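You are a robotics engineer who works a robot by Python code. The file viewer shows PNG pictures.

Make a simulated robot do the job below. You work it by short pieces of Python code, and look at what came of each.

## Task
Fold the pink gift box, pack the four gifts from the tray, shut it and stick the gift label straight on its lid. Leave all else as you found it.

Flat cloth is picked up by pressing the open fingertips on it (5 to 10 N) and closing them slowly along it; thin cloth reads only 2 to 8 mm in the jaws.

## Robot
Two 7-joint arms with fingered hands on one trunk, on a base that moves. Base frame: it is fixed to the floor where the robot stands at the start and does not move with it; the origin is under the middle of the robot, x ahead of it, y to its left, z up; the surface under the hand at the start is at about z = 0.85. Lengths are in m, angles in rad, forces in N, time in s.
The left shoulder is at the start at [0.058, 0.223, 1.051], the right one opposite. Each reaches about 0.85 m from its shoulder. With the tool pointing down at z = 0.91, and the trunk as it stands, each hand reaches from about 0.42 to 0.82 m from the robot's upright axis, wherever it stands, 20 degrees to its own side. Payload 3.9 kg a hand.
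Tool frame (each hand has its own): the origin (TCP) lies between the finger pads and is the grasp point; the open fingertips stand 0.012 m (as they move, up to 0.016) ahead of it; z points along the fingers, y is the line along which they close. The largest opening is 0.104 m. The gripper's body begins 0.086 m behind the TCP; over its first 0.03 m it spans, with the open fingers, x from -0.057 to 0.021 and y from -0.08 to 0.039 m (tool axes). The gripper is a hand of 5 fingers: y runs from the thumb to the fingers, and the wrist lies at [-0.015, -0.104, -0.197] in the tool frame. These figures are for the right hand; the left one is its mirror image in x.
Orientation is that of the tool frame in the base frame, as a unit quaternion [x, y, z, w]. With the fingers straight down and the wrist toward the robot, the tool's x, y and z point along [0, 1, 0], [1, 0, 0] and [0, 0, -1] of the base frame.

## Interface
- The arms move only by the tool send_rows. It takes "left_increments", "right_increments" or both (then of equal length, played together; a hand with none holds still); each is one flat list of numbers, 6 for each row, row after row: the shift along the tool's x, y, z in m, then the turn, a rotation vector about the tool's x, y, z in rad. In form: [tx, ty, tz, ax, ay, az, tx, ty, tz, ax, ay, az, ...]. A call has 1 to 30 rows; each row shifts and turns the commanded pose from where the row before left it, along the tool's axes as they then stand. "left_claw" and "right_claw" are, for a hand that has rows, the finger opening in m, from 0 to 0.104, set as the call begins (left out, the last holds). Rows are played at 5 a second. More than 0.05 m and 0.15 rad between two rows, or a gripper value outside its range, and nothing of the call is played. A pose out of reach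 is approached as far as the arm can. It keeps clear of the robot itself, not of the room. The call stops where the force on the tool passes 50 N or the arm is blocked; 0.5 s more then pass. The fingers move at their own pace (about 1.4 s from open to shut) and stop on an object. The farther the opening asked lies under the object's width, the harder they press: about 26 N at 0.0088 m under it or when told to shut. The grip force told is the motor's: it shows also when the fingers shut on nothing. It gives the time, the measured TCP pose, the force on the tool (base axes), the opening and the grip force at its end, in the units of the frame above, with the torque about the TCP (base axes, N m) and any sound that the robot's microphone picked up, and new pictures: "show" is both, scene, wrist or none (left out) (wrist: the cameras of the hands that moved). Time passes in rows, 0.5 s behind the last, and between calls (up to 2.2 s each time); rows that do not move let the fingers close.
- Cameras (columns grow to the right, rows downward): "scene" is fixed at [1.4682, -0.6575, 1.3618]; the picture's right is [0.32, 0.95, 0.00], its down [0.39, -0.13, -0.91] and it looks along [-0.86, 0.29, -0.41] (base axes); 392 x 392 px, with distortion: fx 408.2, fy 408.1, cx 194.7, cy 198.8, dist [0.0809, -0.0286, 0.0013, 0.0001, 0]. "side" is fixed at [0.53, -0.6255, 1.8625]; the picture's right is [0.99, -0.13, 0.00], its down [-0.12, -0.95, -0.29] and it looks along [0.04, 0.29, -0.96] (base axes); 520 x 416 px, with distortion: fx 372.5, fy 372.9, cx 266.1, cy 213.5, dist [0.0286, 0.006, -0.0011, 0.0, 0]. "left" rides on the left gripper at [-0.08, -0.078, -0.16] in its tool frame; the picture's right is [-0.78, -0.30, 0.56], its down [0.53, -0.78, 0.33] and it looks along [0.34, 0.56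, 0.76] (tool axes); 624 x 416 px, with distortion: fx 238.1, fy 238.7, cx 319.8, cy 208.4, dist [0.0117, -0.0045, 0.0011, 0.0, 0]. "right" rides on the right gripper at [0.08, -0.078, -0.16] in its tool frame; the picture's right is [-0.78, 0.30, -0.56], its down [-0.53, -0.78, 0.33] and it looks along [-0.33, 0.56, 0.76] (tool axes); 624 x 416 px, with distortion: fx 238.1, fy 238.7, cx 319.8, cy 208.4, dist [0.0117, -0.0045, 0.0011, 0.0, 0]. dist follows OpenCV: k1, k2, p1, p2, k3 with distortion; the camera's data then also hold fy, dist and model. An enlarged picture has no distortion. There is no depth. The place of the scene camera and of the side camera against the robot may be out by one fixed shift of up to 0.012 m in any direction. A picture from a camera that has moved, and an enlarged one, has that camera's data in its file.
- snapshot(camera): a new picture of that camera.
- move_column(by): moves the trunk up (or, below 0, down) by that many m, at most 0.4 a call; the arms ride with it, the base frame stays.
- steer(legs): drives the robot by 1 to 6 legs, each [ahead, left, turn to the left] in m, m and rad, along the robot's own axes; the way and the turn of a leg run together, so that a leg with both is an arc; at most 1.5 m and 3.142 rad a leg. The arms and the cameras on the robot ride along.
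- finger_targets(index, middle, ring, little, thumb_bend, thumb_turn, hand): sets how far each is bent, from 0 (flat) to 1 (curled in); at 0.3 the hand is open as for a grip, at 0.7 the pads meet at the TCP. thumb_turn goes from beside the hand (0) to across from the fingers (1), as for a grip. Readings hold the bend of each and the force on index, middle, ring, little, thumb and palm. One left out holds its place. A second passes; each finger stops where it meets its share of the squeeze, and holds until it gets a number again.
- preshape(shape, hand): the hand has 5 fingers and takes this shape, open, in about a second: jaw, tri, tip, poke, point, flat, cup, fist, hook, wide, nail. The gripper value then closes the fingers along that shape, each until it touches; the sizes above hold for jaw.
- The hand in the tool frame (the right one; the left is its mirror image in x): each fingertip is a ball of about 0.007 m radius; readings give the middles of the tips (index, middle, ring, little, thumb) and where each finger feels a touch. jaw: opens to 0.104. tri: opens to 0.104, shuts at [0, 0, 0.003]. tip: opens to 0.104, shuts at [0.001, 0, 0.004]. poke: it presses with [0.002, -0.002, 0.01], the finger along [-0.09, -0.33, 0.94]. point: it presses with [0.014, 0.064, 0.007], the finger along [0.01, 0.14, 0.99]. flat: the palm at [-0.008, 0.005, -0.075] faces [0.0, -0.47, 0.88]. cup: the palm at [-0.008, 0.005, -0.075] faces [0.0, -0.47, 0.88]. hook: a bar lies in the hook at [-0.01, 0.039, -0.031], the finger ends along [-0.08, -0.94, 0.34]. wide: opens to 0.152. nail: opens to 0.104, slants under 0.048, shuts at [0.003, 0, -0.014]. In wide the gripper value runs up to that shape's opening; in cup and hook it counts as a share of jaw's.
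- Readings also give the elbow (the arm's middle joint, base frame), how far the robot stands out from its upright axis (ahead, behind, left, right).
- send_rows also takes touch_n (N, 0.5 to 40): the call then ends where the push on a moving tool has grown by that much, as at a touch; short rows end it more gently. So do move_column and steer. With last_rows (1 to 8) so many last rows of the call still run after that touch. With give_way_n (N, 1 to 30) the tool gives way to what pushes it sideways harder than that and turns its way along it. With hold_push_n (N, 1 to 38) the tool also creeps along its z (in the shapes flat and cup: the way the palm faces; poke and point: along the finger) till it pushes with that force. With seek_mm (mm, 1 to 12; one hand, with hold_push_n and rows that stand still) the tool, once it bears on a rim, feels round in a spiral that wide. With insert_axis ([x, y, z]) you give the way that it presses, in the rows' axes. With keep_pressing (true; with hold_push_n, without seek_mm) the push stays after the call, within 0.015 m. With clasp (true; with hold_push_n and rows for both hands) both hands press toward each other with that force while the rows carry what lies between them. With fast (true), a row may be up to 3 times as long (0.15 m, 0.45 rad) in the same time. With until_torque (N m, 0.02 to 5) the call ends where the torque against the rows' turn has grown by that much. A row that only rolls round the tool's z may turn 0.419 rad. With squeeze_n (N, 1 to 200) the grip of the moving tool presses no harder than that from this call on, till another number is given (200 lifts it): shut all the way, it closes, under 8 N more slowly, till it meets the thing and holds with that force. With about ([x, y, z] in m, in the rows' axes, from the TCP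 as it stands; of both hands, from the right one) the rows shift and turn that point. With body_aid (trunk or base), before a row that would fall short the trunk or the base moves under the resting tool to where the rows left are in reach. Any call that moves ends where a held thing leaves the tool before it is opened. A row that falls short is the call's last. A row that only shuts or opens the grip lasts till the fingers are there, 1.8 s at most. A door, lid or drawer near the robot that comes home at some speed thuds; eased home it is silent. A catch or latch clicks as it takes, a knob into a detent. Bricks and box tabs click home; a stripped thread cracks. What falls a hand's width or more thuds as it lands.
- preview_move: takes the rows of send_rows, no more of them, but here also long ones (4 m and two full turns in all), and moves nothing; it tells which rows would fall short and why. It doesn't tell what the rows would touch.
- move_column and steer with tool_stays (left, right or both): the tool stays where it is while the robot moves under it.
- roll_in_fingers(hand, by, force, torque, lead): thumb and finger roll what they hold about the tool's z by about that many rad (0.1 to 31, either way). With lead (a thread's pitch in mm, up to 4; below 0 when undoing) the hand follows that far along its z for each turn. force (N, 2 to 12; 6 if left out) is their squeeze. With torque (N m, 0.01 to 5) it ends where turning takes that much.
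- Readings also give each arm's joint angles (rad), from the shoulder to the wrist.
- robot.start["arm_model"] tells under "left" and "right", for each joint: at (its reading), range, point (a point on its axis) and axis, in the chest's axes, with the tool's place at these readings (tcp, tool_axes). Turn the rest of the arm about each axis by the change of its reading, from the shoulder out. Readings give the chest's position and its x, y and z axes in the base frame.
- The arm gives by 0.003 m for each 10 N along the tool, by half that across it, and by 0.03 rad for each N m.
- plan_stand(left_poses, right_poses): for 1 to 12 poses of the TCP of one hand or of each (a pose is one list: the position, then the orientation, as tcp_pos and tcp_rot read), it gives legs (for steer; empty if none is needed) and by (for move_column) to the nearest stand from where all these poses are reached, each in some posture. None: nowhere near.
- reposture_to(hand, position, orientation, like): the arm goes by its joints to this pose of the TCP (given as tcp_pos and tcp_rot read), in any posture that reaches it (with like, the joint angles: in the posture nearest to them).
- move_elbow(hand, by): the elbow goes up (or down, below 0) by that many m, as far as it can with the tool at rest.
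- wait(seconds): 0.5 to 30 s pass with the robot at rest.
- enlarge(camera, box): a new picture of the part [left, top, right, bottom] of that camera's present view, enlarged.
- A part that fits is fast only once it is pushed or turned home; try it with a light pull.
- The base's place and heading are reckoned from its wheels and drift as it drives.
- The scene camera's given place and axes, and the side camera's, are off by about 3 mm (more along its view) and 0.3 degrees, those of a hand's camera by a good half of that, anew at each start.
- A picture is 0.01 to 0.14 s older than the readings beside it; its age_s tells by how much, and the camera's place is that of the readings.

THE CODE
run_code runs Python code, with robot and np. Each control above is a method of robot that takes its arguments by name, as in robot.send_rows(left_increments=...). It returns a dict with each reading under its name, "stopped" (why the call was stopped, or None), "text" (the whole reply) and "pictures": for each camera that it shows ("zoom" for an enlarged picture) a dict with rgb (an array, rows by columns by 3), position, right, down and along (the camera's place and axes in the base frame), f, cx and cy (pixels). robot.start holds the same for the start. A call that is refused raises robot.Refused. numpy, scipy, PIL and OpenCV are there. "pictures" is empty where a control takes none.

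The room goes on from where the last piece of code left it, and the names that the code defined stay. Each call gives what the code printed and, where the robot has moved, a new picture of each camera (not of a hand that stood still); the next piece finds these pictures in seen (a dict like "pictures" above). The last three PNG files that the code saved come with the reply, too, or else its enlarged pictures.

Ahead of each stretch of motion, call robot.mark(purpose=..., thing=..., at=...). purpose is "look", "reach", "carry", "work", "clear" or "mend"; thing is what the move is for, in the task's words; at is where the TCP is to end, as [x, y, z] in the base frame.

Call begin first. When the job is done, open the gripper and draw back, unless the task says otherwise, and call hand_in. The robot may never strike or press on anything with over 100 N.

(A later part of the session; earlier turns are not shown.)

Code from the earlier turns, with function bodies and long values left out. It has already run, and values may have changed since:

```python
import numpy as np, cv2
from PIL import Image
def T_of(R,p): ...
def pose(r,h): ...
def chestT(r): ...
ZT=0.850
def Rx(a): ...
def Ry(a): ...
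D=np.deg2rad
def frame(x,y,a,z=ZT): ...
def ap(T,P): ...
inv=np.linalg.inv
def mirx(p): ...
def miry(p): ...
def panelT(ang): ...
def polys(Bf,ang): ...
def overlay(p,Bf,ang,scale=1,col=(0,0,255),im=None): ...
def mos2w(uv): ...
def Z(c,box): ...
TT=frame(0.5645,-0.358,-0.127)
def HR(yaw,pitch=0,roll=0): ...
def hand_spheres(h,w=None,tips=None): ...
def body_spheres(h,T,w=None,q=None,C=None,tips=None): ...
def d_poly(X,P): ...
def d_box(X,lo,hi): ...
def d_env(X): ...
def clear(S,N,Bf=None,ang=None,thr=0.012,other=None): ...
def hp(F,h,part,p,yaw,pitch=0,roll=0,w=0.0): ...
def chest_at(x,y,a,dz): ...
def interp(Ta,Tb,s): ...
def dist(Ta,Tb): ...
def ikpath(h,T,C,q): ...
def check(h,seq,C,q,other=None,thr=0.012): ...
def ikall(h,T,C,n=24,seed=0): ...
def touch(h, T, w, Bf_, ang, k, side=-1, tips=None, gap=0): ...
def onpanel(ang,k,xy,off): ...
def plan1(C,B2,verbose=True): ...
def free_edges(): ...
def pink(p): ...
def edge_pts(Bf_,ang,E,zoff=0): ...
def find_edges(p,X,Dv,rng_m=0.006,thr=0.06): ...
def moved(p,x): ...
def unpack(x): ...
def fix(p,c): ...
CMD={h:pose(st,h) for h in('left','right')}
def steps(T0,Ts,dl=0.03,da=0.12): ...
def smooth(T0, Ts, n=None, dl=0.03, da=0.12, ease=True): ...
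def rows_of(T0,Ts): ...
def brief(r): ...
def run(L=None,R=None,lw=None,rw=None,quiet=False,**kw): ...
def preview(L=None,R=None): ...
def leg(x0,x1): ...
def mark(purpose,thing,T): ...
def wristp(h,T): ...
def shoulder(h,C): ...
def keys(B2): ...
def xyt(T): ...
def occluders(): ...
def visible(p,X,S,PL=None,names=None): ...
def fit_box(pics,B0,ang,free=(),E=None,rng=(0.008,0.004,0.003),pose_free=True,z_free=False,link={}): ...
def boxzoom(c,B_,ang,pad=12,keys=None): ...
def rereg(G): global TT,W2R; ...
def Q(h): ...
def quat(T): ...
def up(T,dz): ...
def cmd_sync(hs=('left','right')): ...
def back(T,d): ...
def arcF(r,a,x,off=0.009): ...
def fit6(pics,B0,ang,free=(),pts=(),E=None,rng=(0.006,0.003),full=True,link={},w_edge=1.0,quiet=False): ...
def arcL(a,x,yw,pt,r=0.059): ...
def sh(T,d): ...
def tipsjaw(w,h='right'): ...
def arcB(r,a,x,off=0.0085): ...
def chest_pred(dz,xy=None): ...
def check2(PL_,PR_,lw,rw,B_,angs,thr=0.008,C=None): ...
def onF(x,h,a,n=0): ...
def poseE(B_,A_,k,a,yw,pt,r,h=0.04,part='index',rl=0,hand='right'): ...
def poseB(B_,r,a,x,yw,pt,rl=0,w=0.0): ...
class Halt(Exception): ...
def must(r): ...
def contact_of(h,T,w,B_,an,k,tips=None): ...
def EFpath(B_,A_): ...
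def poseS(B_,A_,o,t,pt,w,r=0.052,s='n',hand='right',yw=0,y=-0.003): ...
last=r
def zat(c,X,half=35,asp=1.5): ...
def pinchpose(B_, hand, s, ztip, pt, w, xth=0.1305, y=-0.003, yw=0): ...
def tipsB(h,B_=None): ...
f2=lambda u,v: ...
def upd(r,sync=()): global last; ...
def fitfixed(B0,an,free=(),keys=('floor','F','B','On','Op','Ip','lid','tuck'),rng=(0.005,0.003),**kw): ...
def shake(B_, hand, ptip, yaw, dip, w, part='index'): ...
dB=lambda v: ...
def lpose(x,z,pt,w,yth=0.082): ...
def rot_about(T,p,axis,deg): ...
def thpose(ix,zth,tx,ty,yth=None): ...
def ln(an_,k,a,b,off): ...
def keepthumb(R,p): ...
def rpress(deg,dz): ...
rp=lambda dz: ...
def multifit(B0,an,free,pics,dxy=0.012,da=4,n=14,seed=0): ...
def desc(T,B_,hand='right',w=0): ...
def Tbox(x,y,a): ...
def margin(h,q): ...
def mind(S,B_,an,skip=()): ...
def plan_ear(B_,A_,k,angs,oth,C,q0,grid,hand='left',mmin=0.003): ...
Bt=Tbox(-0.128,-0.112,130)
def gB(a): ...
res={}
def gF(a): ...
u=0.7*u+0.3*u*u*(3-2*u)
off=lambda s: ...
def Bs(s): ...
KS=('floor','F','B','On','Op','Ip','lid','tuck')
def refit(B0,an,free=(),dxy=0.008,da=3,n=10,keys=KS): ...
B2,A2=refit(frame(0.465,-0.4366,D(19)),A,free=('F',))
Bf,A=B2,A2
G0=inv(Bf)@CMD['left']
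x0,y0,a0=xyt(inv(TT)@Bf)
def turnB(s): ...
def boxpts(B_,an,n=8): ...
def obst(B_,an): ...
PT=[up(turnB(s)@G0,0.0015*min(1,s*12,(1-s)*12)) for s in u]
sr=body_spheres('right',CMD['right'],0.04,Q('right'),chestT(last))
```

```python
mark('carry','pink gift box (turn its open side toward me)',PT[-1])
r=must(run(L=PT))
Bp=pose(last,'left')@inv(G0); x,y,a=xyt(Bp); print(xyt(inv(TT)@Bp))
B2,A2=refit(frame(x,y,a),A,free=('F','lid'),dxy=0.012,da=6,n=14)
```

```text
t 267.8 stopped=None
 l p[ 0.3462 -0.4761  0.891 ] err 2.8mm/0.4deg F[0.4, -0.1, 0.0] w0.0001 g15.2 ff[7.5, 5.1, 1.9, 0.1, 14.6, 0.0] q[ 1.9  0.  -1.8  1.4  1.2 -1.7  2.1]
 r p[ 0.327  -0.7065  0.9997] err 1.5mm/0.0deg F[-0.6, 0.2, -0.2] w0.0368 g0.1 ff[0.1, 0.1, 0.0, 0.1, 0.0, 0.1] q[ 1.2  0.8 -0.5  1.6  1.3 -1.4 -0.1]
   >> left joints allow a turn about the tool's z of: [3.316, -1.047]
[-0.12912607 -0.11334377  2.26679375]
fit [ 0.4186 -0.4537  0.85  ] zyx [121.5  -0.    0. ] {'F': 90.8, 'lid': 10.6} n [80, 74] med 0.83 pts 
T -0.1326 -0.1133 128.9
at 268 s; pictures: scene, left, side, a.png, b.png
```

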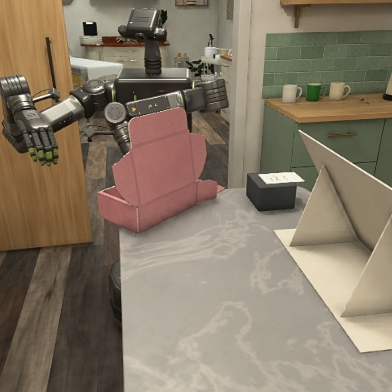

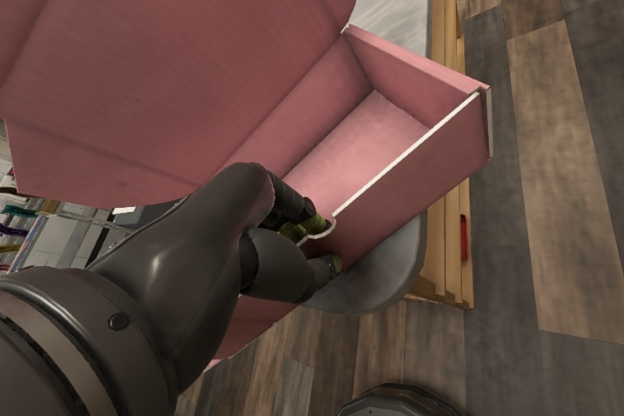

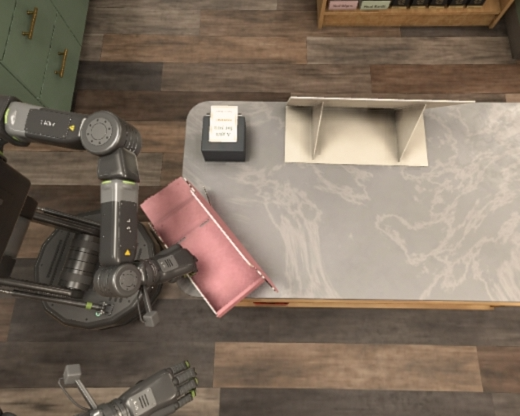

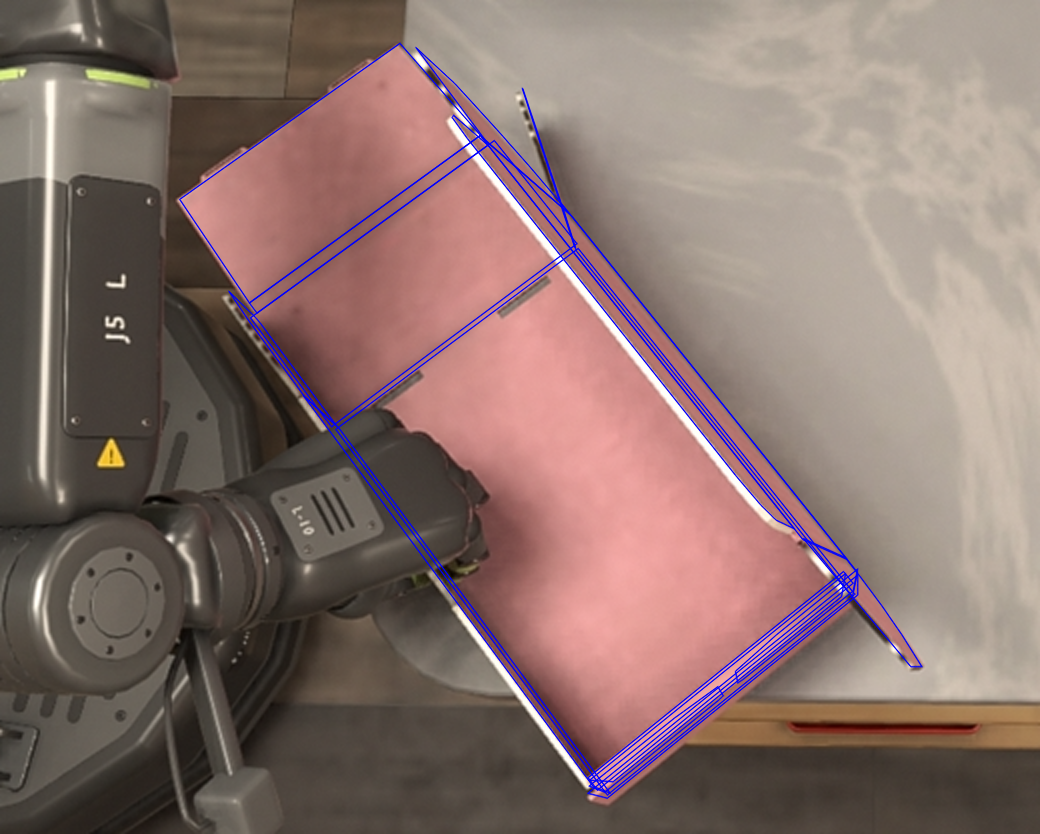

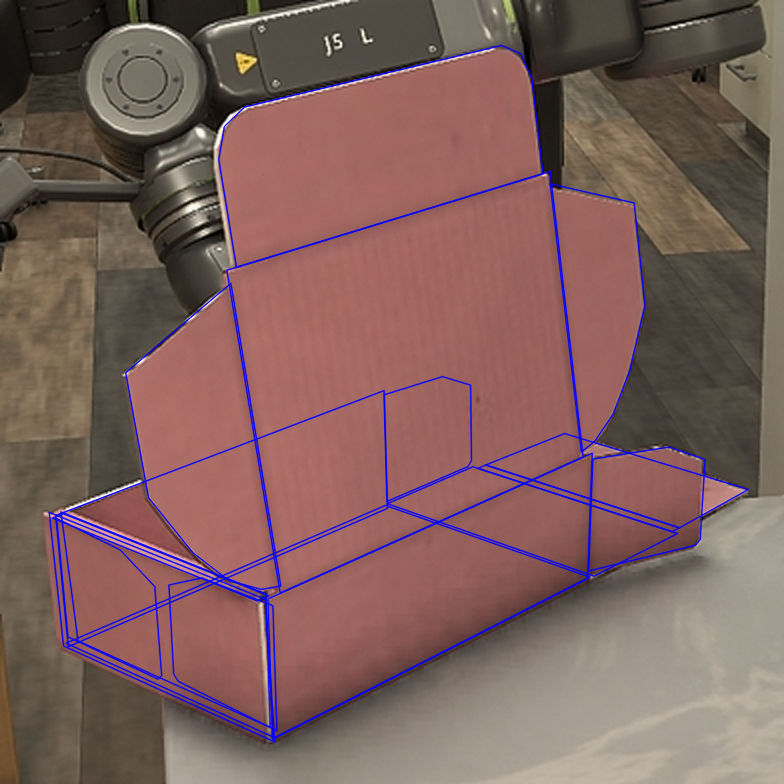

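```python
print(xyt(inv(TT)@Bt))
```

```text
[-0.128      -0.112       2.26892803]
at 268 s; pictures: none, as the robot has not moved
```

```python
Bf,A=B2,A2
def inB(T,B_=None):
    B_=Bf if B_ is None else B_; M=inv(B_)@T; z=M[:3,2]; y=M[:3,1]
    return M[:3,3].round(4).tolist(),'yaw %.0f'%np.rad2deg(np.arctan2(-M[0,0],M[1,0])),'pitch %.0f'%np.rad2deg(np.arctan2(y[2],-z[2]))
print(inB(CMD['left']),inB(CMD['right']))
TH_R=hp(Bf,'right','middle',[-0.03,0.033,0.0125],-90,-15,w=0.09)
def poseLid(a,yw=215,pt=50,x=0.085,r=0.10,gap=0):
    an=dict(A,lid=a); return touch('left',hp(Bf,'left','middle',onpanel(an,'lid',(x,-0.152-r),0.01),yw,pt),0,Bf,an,'lid',side=1,gap=gap),an
Lpre=poseLid(A['lid'],gap=0.02)[0]
L0=CMD['left']
L1=up(L0,0.058)
Lm=hp(Bf,'left','tcp',[0.07,0.04,0.135],242,22)
PL_=[up(L0,-0.001)]+smooth(up(L0,-0.001),[L1,Lm,Lpre],n=15)
Ra=up(TH_R,0.105); Rm=interp(CMD['right'],Ra,0.6); Rm[2,3]=max(Rm[2,3],Ra[2,3]+0.02)
PR_=[CMD['right']]*4+smooth(CMD['right'],[Rm,Ra,TH_R],n=18)
PL_=PL_+[PL_[-1]]*(len(PR_)-len(PL_))
print(check2(PL_,PR_,lambda i:min(0.034,0.015*(i+1)),lambda i:min(0.09,0.04+0.015*(i+1)),Bf,A,0.010))
r=preview(L=PL_,R=PR_)
```

```text
([0.0191, 0.0716, 0.0389], 'yaw -97', 'pitch 1') ([-0.1679, 0.2106, 0.1511], 'yaw -102', 'pitch 12')
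0 L ['thumbTip-F 1'] R [] err 0 0
1 L ['thumb-F 8'] R [] err 0 0
15 L ['littleTip-lid 10'] R [] err 0 0
16 L ['littleTip-lid 10'] R [] err 0 0
17 L ['littleTip-lid 10'] R [] err 0 0
18 L ['littleTip-lid 10'] R [] err 0 0
19 L ['littleTip-lid 10'] R [] err 0 0
20 L ['littleTip-lid 10'] R [] err 0 0
21 L ['littleTip-lid 10'] R ['middleTip-table 5', 'middleTip-floor 2'] err 0 0
(array([ 1.72536914,  0.68524614, -1.64273604,  2.25322284,  0.02264279,
       -1.46126021,  1.62103237]), array([ 1.61463146,  0.40820498, -1.36672421,  1.36608627,  1.42231743,
       -1.3356553 ,  0.08678565]))
every row is in reach
at 268 s; pictures: scene, side
```

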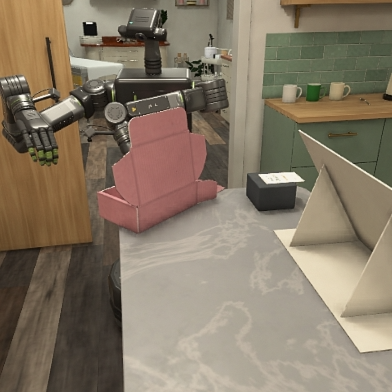

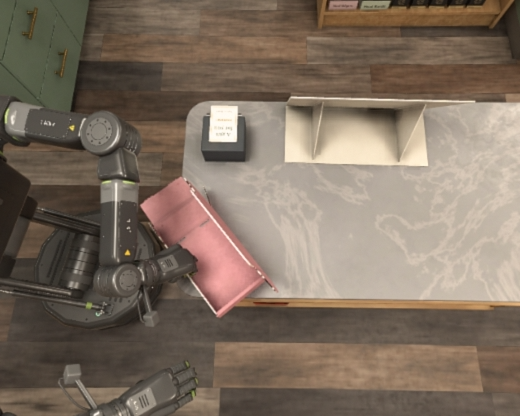

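```python
mark('reach','pink gift box (hold its floor down)',TH_R)
r=must(run(L=PL_,R=PR_,lw=0.034,rw=0.09))
upd(r,('left',))
B2,A2=refit(Bf,A,free=('F','lid'),dxy=0.006,da=3,n=8)
print(np.round(tipsB('right',B2),4))
```

```text
t 273.4 stopped=None
 l p[ 0.3809 -0.3803  1.021 ] err 2.2mm/0.2deg F[-0.6, 0.7, -0.4] w0.0331 g0.0 ff[0.0, 0.0, 0.0, 0.0, 0.0, 0.0] q[ 2.2  0.6 -2.1  2.3  0.1 -1.4  2. ]
 r p[ 0.3588 -0.5118  0.8789] err 1.9mm/0.3deg F[-0.1, 0.0, 0.3] w0.0900 g0.0 ff[0.0, 0.0, 0.0, 0.0, 0.0, 0.0] q[ 1.4  0.3 -0.9  1.4  1.1 -1.6 -0. ]
   >> left joints allow a turn about the tool's z of: [6.109, -1.222]
   >> right joints allow a turn about the tool's z of: [1.222, -1.047]
fit [ 0.4078 -0.4531  0.85  ] zyx [119.6  -0.   -0. ] {'F': 91.0, 'lid': 11.9} n [70, 71] med 0.76 pts 
T -0.1433 -0.1141 127.0
[[-0.0191  0.0227  0.0112]
 [-0.0361  0.0222  0.0109]
 [-0.0523  0.0202  0.0151]
 [-0.0663  0.019   0.0295]
 [-0.0288  0.1233  0.039 ]]
at 273 s; pictures: scene, right, left, side, a.png, b.png
```

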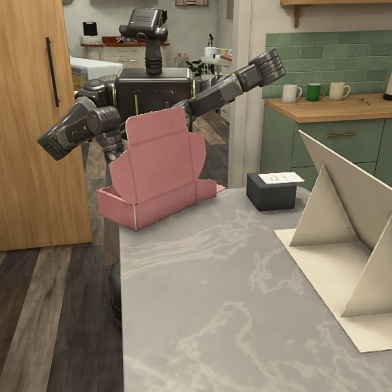

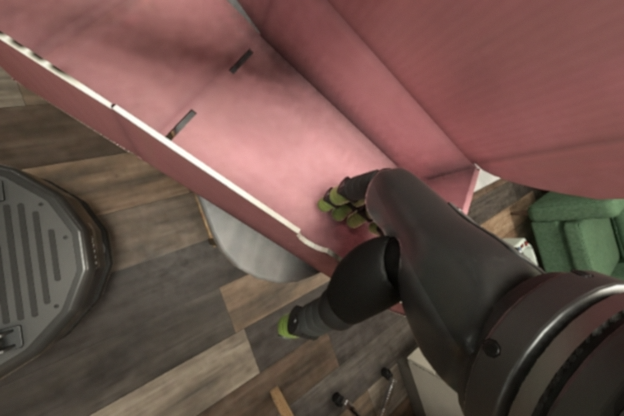

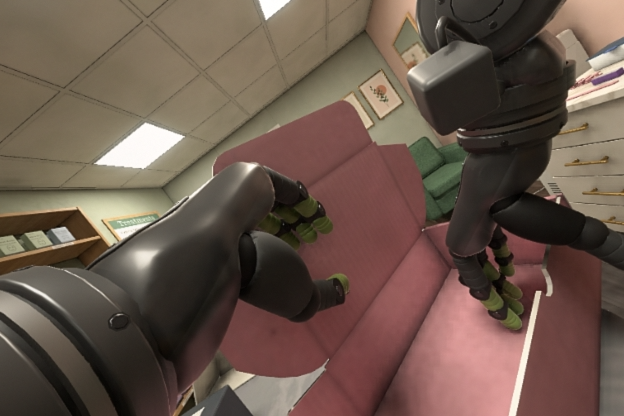

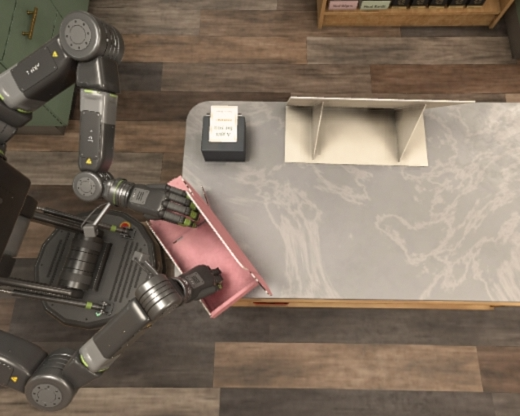

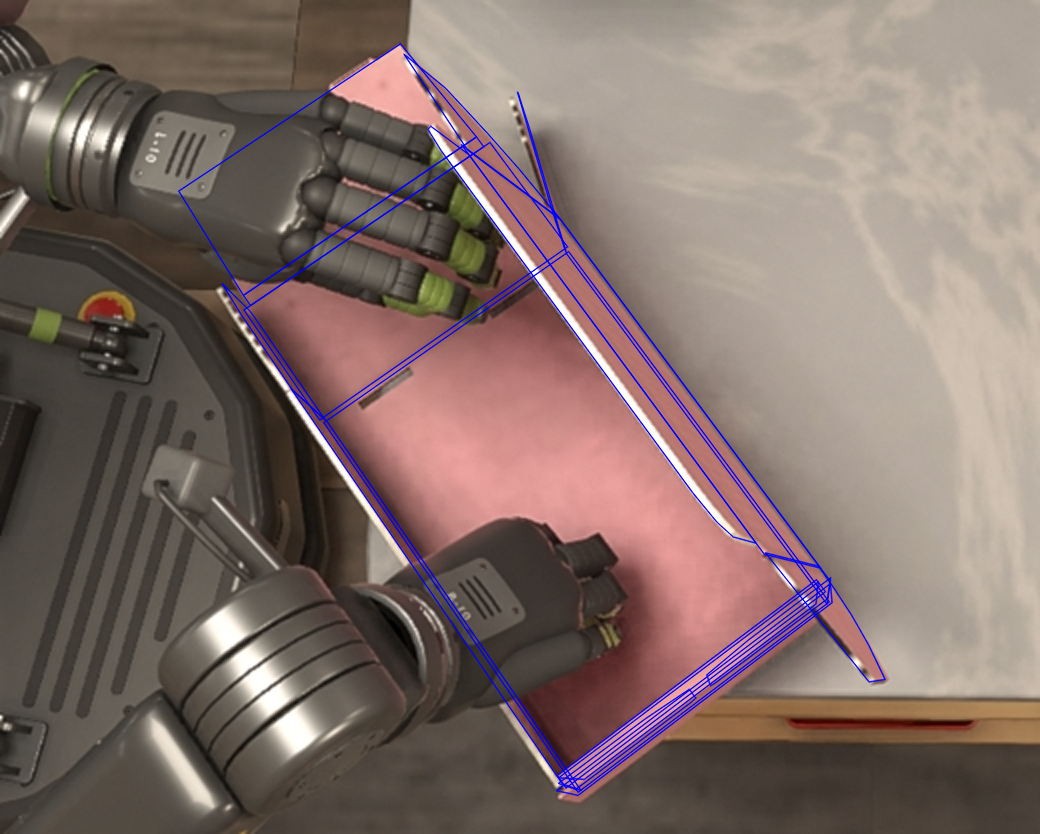

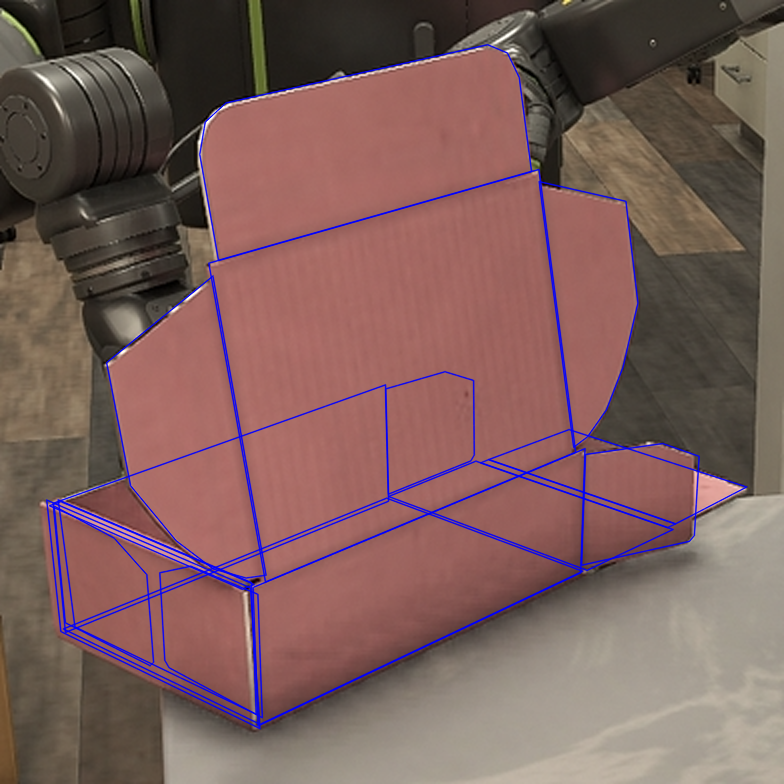

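```python
Bf,A=B2,A2
mark('work','pink gift box (hold its floor down)',CMD['right'])
T0=CMD['right']
r=must(run(R=[up(T0,-0.004),up(T0,-0.008),up(T0,-0.012),up(T0,-0.013),up(T0,-0.013)],hold_push_n=22,keep_pressing=True))
B2,A2=refit(Bf,A,free=('F','lid'),dxy=0.004,da=2,n=5)
print(np.round(tipsB('right',B2),4))
```

```text
t 275.0 stopped=None
 l p[ 0.3775 -0.38    1.0206] err 3.4mm/0.3deg F[0.4, -0.3, 0.2] w0.0331 g0.0 ff[0.1, 0.0, 0.1, 0.0, 0.1, 0.0] q[ 2.2  0.6 -2.1  2.3  0.1 -1.4  2. ]
 r p[ 0.3602 -0.5122  0.8747] err 8.1mm/3.3deg F[-1.0, -1.3, 25.4] w0.0882 g0.1 ff[6.4, 18.7, 0.0, 0.0, 0.0, 0.1] q[ 1.3  0.3 -0.9  1.4  1.1 -1.6 -0. ]
   >> right joints allow a turn about the tool's z of: [1.396, -1.222]
fit [ 0.4078 -0.453   0.85  ] zyx [119.7   0.    0. ] {'F': 91.0, 'lid': 12.0} n [73, 73] med 0.80 pts 
T -0.1433 -0.114 127.1
[[-0.0201  0.0229  0.0105]
 [-0.0381  0.0223  0.0114]
 [-0.0535  0.0185  0.0142]
 [-0.0673  0.0182  0.0287]
 [-0.0298  0.1228  0.0317]]
at 275 s; pictures: scene, right, side, a.png, b.png
```

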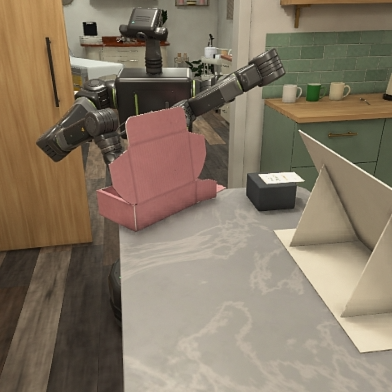

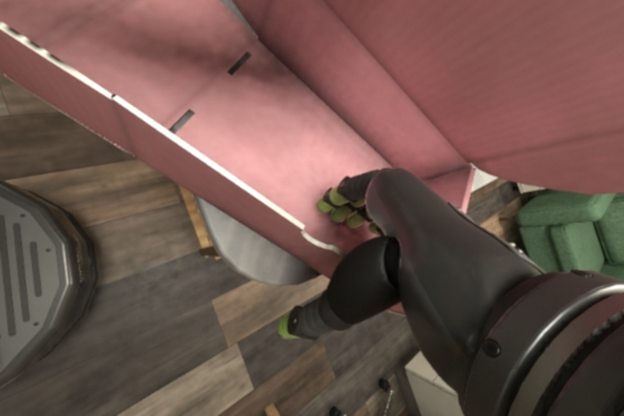

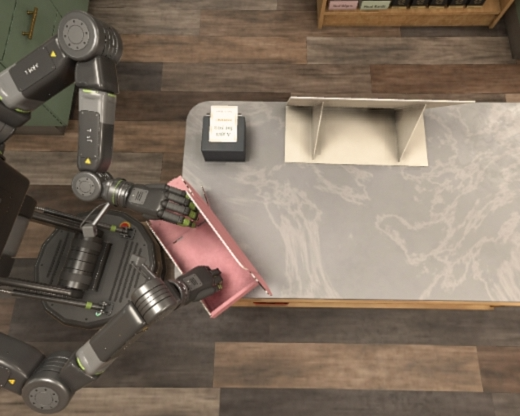

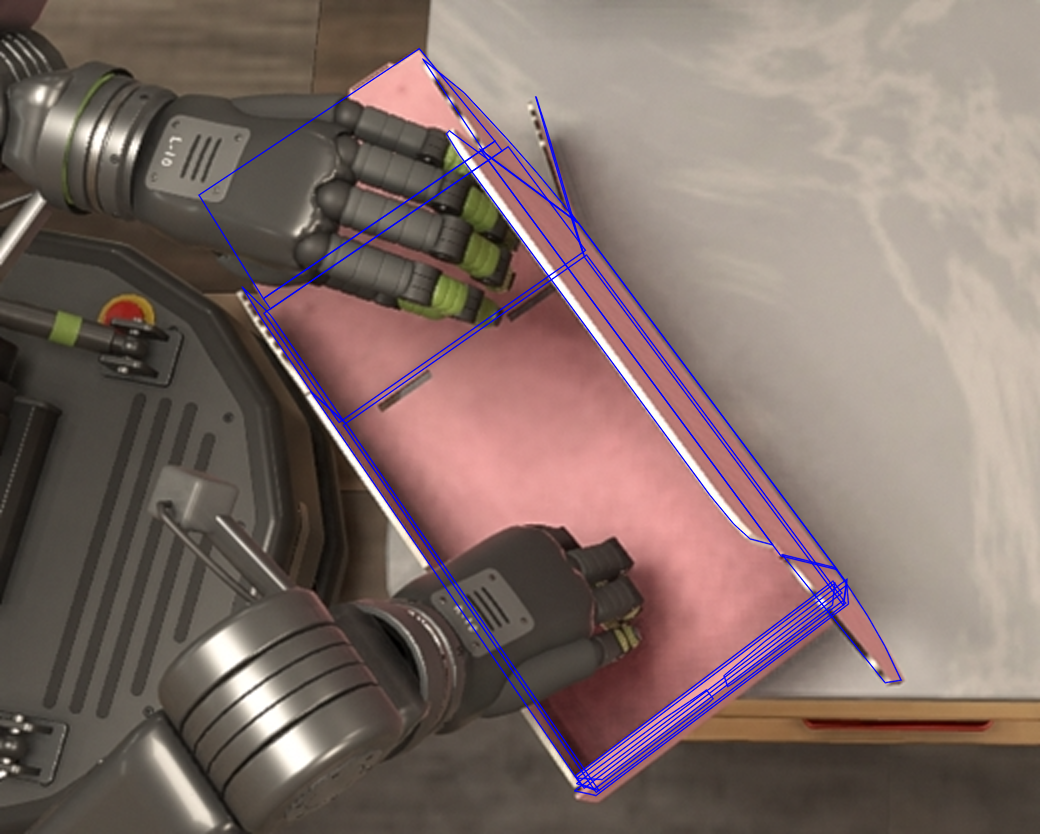

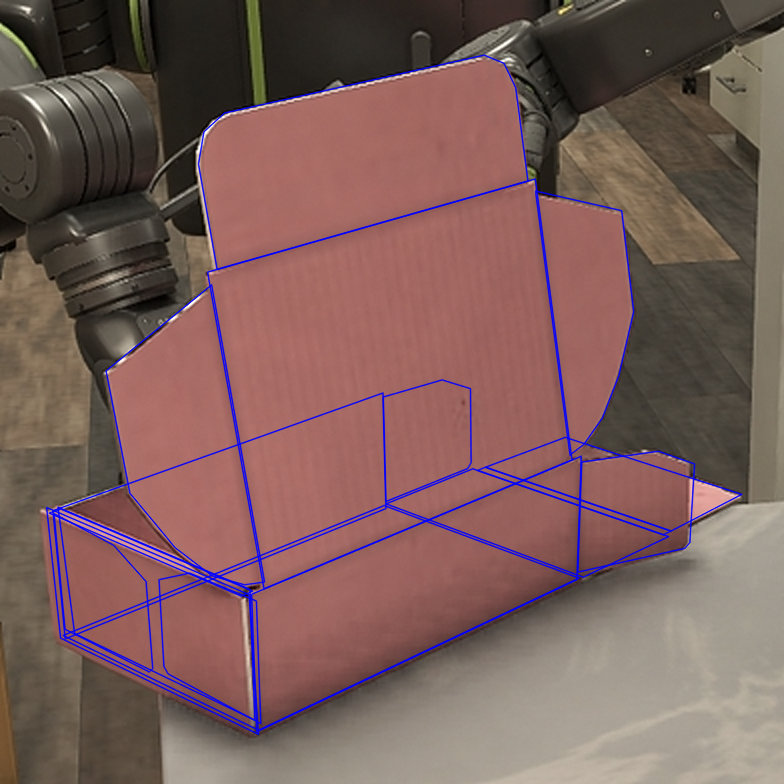

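```python
Bf,A=B2,A2
pr=fix(robot.snapshot(camera='right')['pictures']['right'],'right'); pl=fix(robot.snapshot(camera='left')['pictures']['left'],'left')
zr=Z('right',[0,0,520,346]); zl=Z('left',[200,80,624,416])
Bh,Ah=fit6([zr,zl],Bf,A,free=('F','B','lid'),full=False,rng=(0.006,0.003))
print((inv(Bf)@Bh)[:3,3].round(4), np.rad2deg(xyt(inv(Bf)@Bh)[2]))
Image.fromarray(overlay(zr,Bh,Ah,2)).save('a.png'); Image.fromarray(overlay(zl,Bh,Ah,2)).save('b.png')
```

```text
fit [ 0.398  -0.4577  0.85  ] zyx [119.4  -0.    0. ] {'F': 97.5, 'B': 80.0, 'lid': 19.2} n [14, 52] med 0.15 pts 
[0.0008 0.0108 0.    ] -0.2845024677325091
at 275 s; pictures: a.png, b.png
```

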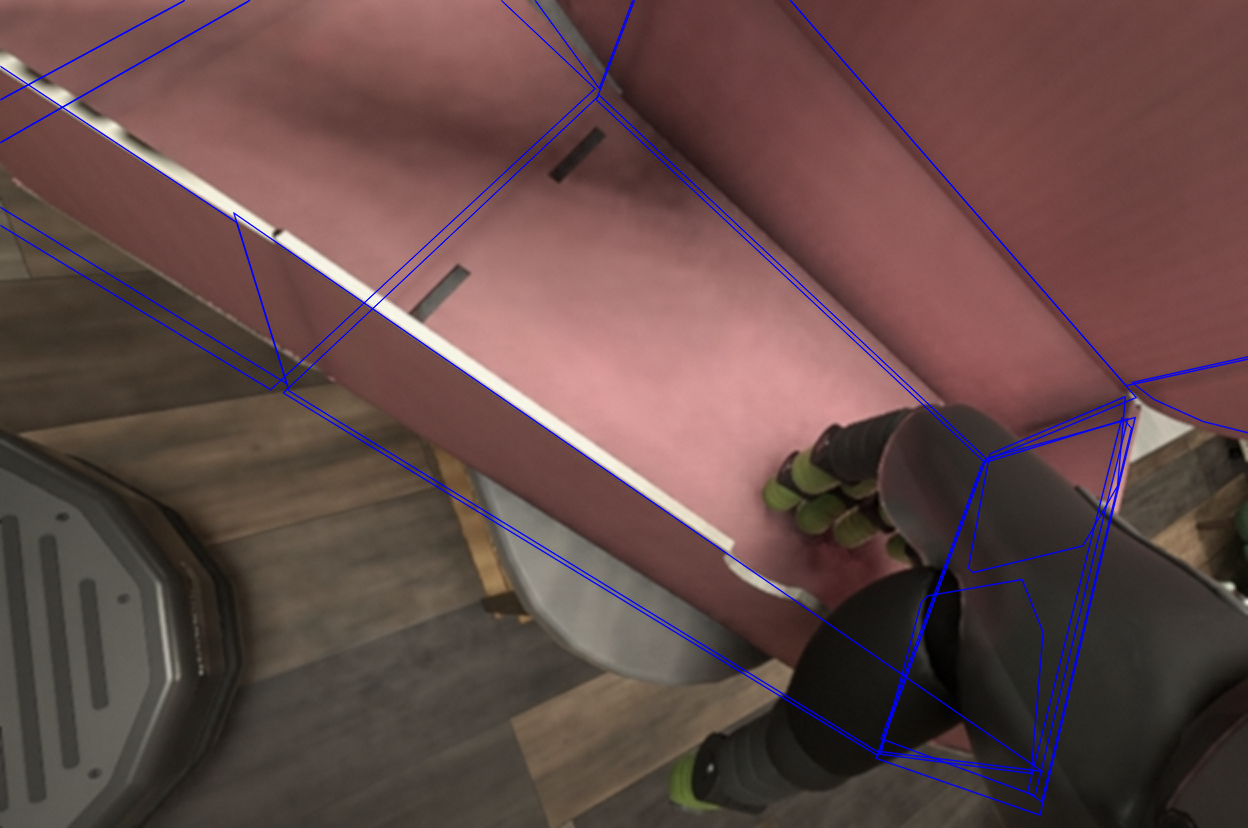

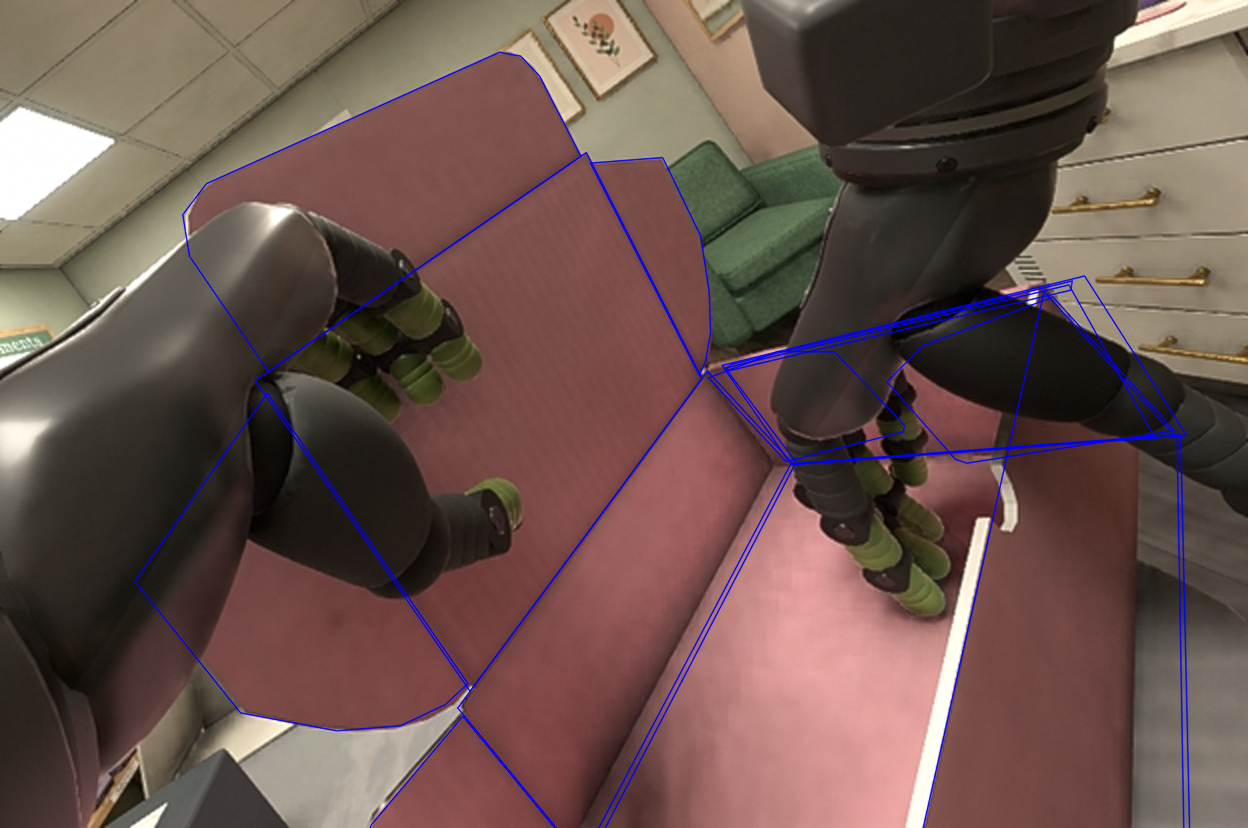

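```python
Bh,Ah=fit6([zr,zl],Bf,A,free=('lid',),full=False,rng=(0.005,0.003))
print((inv(Bf)@Bh)[:3,3].round(4), np.rad2deg(xyt(inv(Bf)@Bh)[2]))
Image.fromarray(overlay(zr,Bh,Ah,2)).save('a.png'); Image.fromarray(overlay(zl,Bh,Ah,2)).save('b.png')
```

```text
fit [ 0.4046 -0.4534  0.85  ] zyx [119.4  -0.    0. ] {'lid': 10.1} n [14, 50] med 0.53 pts 
[ 0.0013  0.003  -0.    ] -0.315898743089032
at 275 s; pictures: a.png, b.png
```

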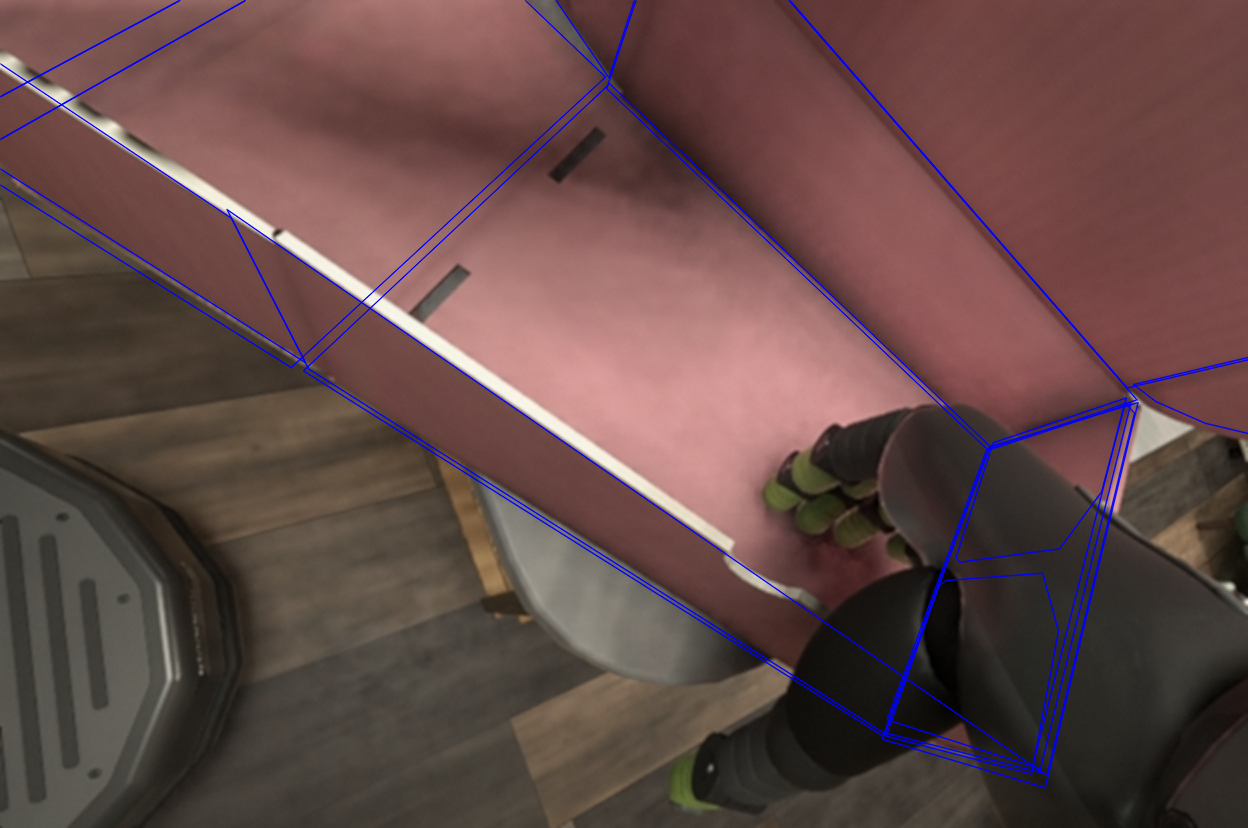

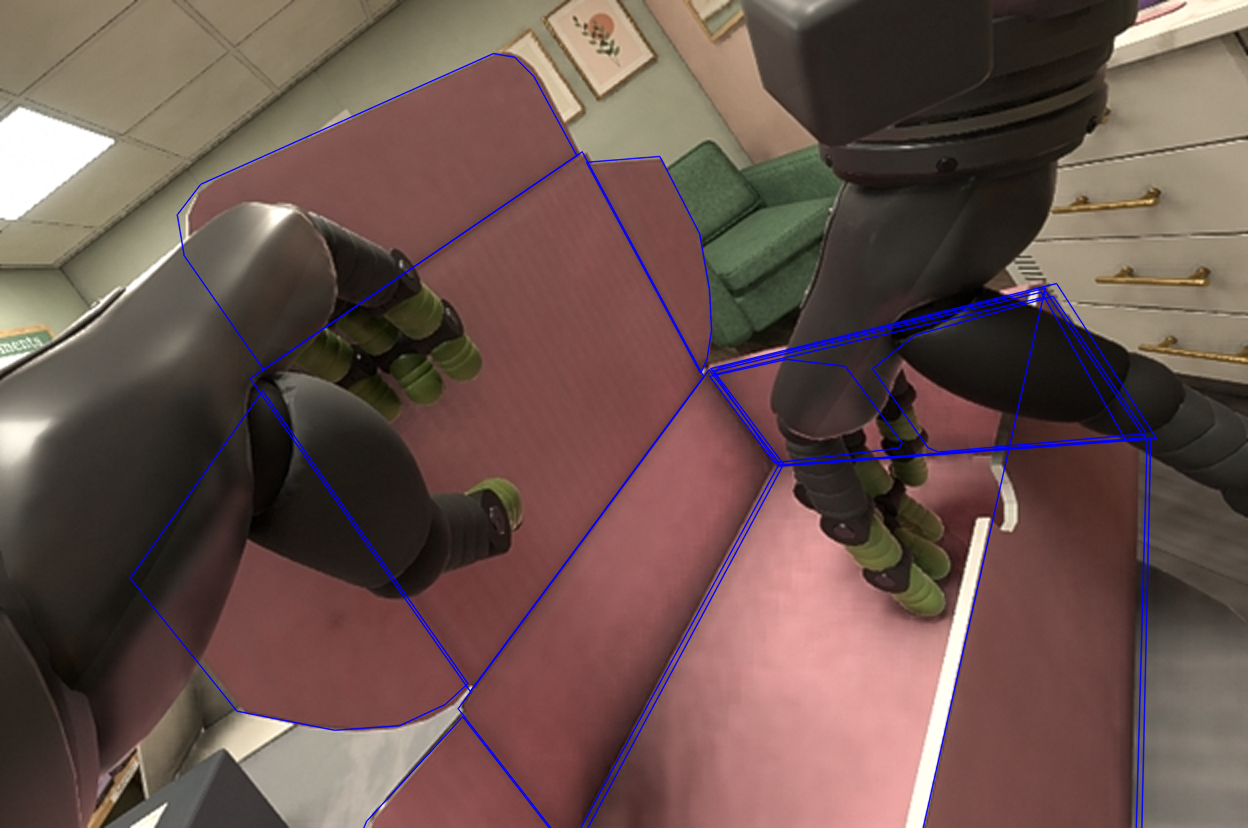

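```python
Bf=Bf@frame(0.001,0.002,0)@T_of(np.eye(3),[0,0,-ZT]) if abs(frame(0,0,0)[2,3]-ZT)<1e-9 else Bf@frame(0.001,0.002,0)
print(Bf.round(4)); A['lid']=11
upd(last,('left',))
C=chestT(last); oth=body_spheres('right',pose(last,'right'),None,Q('right'),C,tips=last['right_fingertips'])
Al=dict(A,lid=-17)
Lp=[poseLid(a,yw=y_,pt=50,x=0.088,r=0.10) for a,y_ in((11,213),(-4,209),(-19,205))]
EB=[poseE(Bf,Al,'eBp',e[1]['eBp'],e[2][0],e[2][1],e[2][4],e[2][5],e[2][3],e[2][2],'left') for e in res[-15]]
for T,an in Lp+EB: print(inB(T))
seq=[(T,0,Bf,an) for T,an in Lp+EB]
q,_=check('left',seq,C,Q('left'),oth,0.015)
```

```text
[[-0.495  -0.8689  0.      0.4056]
 [ 0.8689 -0.495   0.     -0.4532]
 [-0.      0.      1.      0.85  ]
 [ 0.      0.      0.      1.    ]]
([0.0857, -0.0245, 0.1717], 'yaw -147', 'pitch 50')
([0.0865, -0.0513, 0.1798], 'yaw -151', 'pitch 50')
([0.0873, -0.0811, 0.1797], 'yaw -155', 'pitch 50')
([0.1747, -0.1165, 0.0462], 'yaw 180', 'pitch 35')
([0.1826, -0.086, 0.0444], 'yaw 180', 'pitch 35')
([0.1668, -0.0593, 0.0449], 'yaw 178', 'pitch 42')
([0.1432, -0.0382, 0.0446], 'yaw 178', 'pitch 54')
([0.115, -0.0151, 0.0464], 'yaw 178', 'pitch 54')
([0.0872, -0.0076, 0.0425], 'yaw 178', 'pitch 54')
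l ok [ 2.1  0.7 -2.1  2.3  0.1 -1.3  1.9] elz 1.18 ['littleTip-lid 0', 'ring-tuck 8', 'little-fp -2']
l ok [ 2.1  0.8 -2.   2.2  0.  -1.1  1.8] elz 1.15 ['littleTip-lid 0', 'ring-tuck 15', 'littleTip-fp -1']
l ok [ 2.   0.9 -1.9  2.1 -0.  -0.9  1.8] elz 1.13 ['littleTip-lid 0', 'littleTip-fp -0']
l ok [ 1.9  1.2 -2.1  1.9  0.1  0.1  1.4] elz 1.09 ['base-disp 24', 'index-eBp 0', 'index-fp 13']
l ok [ 1.9  1.3 -2.1  2.   0.1 -0.   1.4] elz 1.09 ['index-eBp -0']
l ok [ 1.3  1.3 -1.5  2.  -0.1 -0.   1.4] elz 1.03 ['indexTip-eBp -0', 'ring-fp 14']
l ok [ 0.6  1.1 -0.8  2.  -0.2  0.   1.3] elz 0.93 ['indexTip-eBp 0', 'little-fp 14']
l ok [ 0.7  1.  -0.9  2.  -0.2 -0.1  1.3] elz 0.93 ['littleTip-B 14', 'ringTip-eBp -0', 'little-fp 15']
l ok [ 0.8  0.9 -1.   2.  -0.2 -0.1  1.3] elz 0.92 ['littleTip-eBp 0']
at 275 s; pictures: none, as the robot has not moved
```

```python
Lp=[poseLid(a,yw=y_,pt=50,x=0.062,r=0.10) for a,y_ in((11,214),(-4,211),(-20,208))]
W=[hp(Bf,'left','tcp',p,y_,pt) for p,y_,pt in(([0.135,-0.048,0.15],198,47),([0.200,-0.075,0.10],187,40),([0.205,-0.120,0.066],181,36))]
E0=EB[0][0].copy(); E0[:3,3]+=dB([0.005,-0.008,0.001])
P1=smooth(CMD['left'],[t for t,_ in Lp],n=7)
P2=smooth(P1[-1],W+[E0],n=13)
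P3=smooth(P2[-1],[t for t,_ in EB[1:]],n=15)
RR=[pose(last,'right')]
for an in (Al,dict(A,lid=5)):
    print('lid',an['lid']); q=Q('left')
    for i,T in enumerate(P1+P2):
        q,e,_=ikpath('left',T,C,q); c=clear(*body_spheres('left',T,0,q,C),Bf,an,0.008,oth)
        if (i>=7 and c) or any('other' in s for s in c) or e>0.002: print(i,c,round(e*1000))
r=preview(L=P1+P2)
```

```text
lid -17
7 ['littleTip-lid 3', 'littleTip-fp 6'] 0
12 ['littleTip-fp 0'] 0
13 ['ring-fp 6'] 0
17 ['littleTip-disp 29'] 0
18 ['thumb-disp 25', 'indexTip-eBp 7'] 0
19 ['base-disp 23', 'index-eBp 6'] 0
lid 5
7 ['middle-lid -9', 'middle-tuck -9', 'middle-fp 3'] 0
8 ['middleTip-lid -5', 'middle-tuck 5', 'ring-fp -3'] 0
9 ['ringTip-lid 1', 'ring-fp -10'] 0
10 ['ring-fp -8'] 0
11 ['ring-fp -10'] 0
12 ['ring-fp -4'] 0
13 ['middle-fp 0'] 0
17 ['littleTip-disp 29'] 0
18 ['thumb-disp 25', 'indexTip-eBp 7'] 0
19 ['base-disp 23', 'index-eBp 6'] 0
every row is in reach
at 275 s; pictures: scene, side
```

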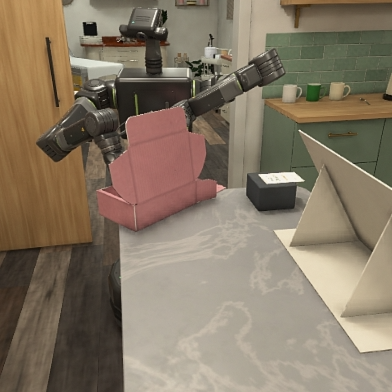

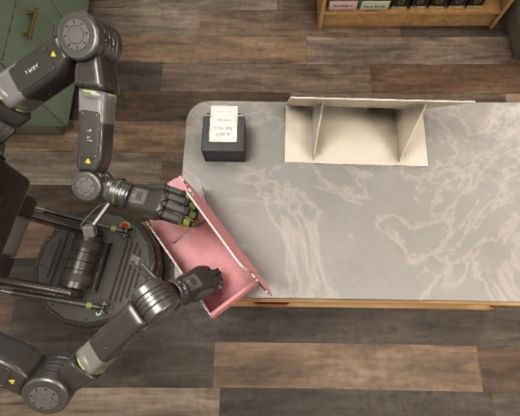

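```python
W=[hp(Bf,'left','tcp',p,y_,pt) for p,y_,pt in(([0.125,-0.030,0.145],198,47),([0.200,-0.052,0.095],187,40),([0.208,-0.118,0.066],181,36))]
P2=smooth(P1[-1],W+[E0],n=14)
bad=False
for an in (Al,):
    q=Q('left')
    for i,T in enumerate(P1+P2):
        q,e,_=ikpath('left',T,C,q); c=clear(*body_spheres('left',T,0,q,C),Bf,an,0.006,oth)
        if (i>=8 and c): print(i,c,round(e*1000))
mark('work','pink gift box (lid back, out of the side wall\'s way)',P1[-1])
r=must(run(L=P1,lw=0.0))
mark('reach','pink gift box (back ear)',E0)
r=must(run(L=P2))
B2,A2=refit(Bf,Al,free=('lid',),dxy=0.004,da=2,n=5)
```

```text
18 ['littleTip-disp 28'] 0
19 ['thumb-disp 25'] 0
20 ['base-disp 23', 'index-eBp 6'] 0
t 277.6 stopped=None
 l p[ 0.449  -0.3595  1.0299] err 1.2mm/0.3deg F[-1.3, 1.1, -0.4] w0.0000 g14.9 ff[0.1, 0.0, 0.0, 1.6, 0.0, 0.0] q[ 2.2  0.8 -2.2  2.1 -0.  -0.9  2. ]
 r p[ 0.3592 -0.5118  0.8759] err 1.6mm/0.5deg F[-4.0, -2.3, 24.1] w0.0887 g0.0 ff[0.0, 24.4, 0.0, 0.0, 0.0, 0.0] q[ 1.3  0.3 -0.9  1.4  1.1 -1.6 -0. ]
   >> left joints allow a turn about the tool's z of: [5.76, -1.92]
t 281.1 stopped=None
 l p[ 0.4271 -0.2369  0.8981] err 2.9mm/0.6deg F[0.1, -0.1, 0.2] w0.0000 g14.9 ff[0.0, 0.0, 0.1, 0.0, 0.0, 0.0] q[ 1.9  1.2 -2.1  1.9 -0.   0.1  1.5]
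 r p[ 0.3588 -0.5119  0.8758] err 1.8mm/0.7deg F[-5.4, -3.1, 24.4] w0.0887 g0.0 ff[0.0, 24.4, 0.0, 0.1, 0.0, 0.0] q[ 1.3  0.3 -0.9  1.4  1.1 -1.6  0. ]
   >> left joints allow a turn about the tool's z of: [6.283, -2.793]
fit [ 0.4074 -0.4521  0.85  ] zyx [119.7  -0.    0. ] {'lid': -12.7} n [51, 28] med 0.69 pts 
T -0.1439 -0.1131 127.1
at 281 s; pictures: scene, left, side, a.png, b.png
```

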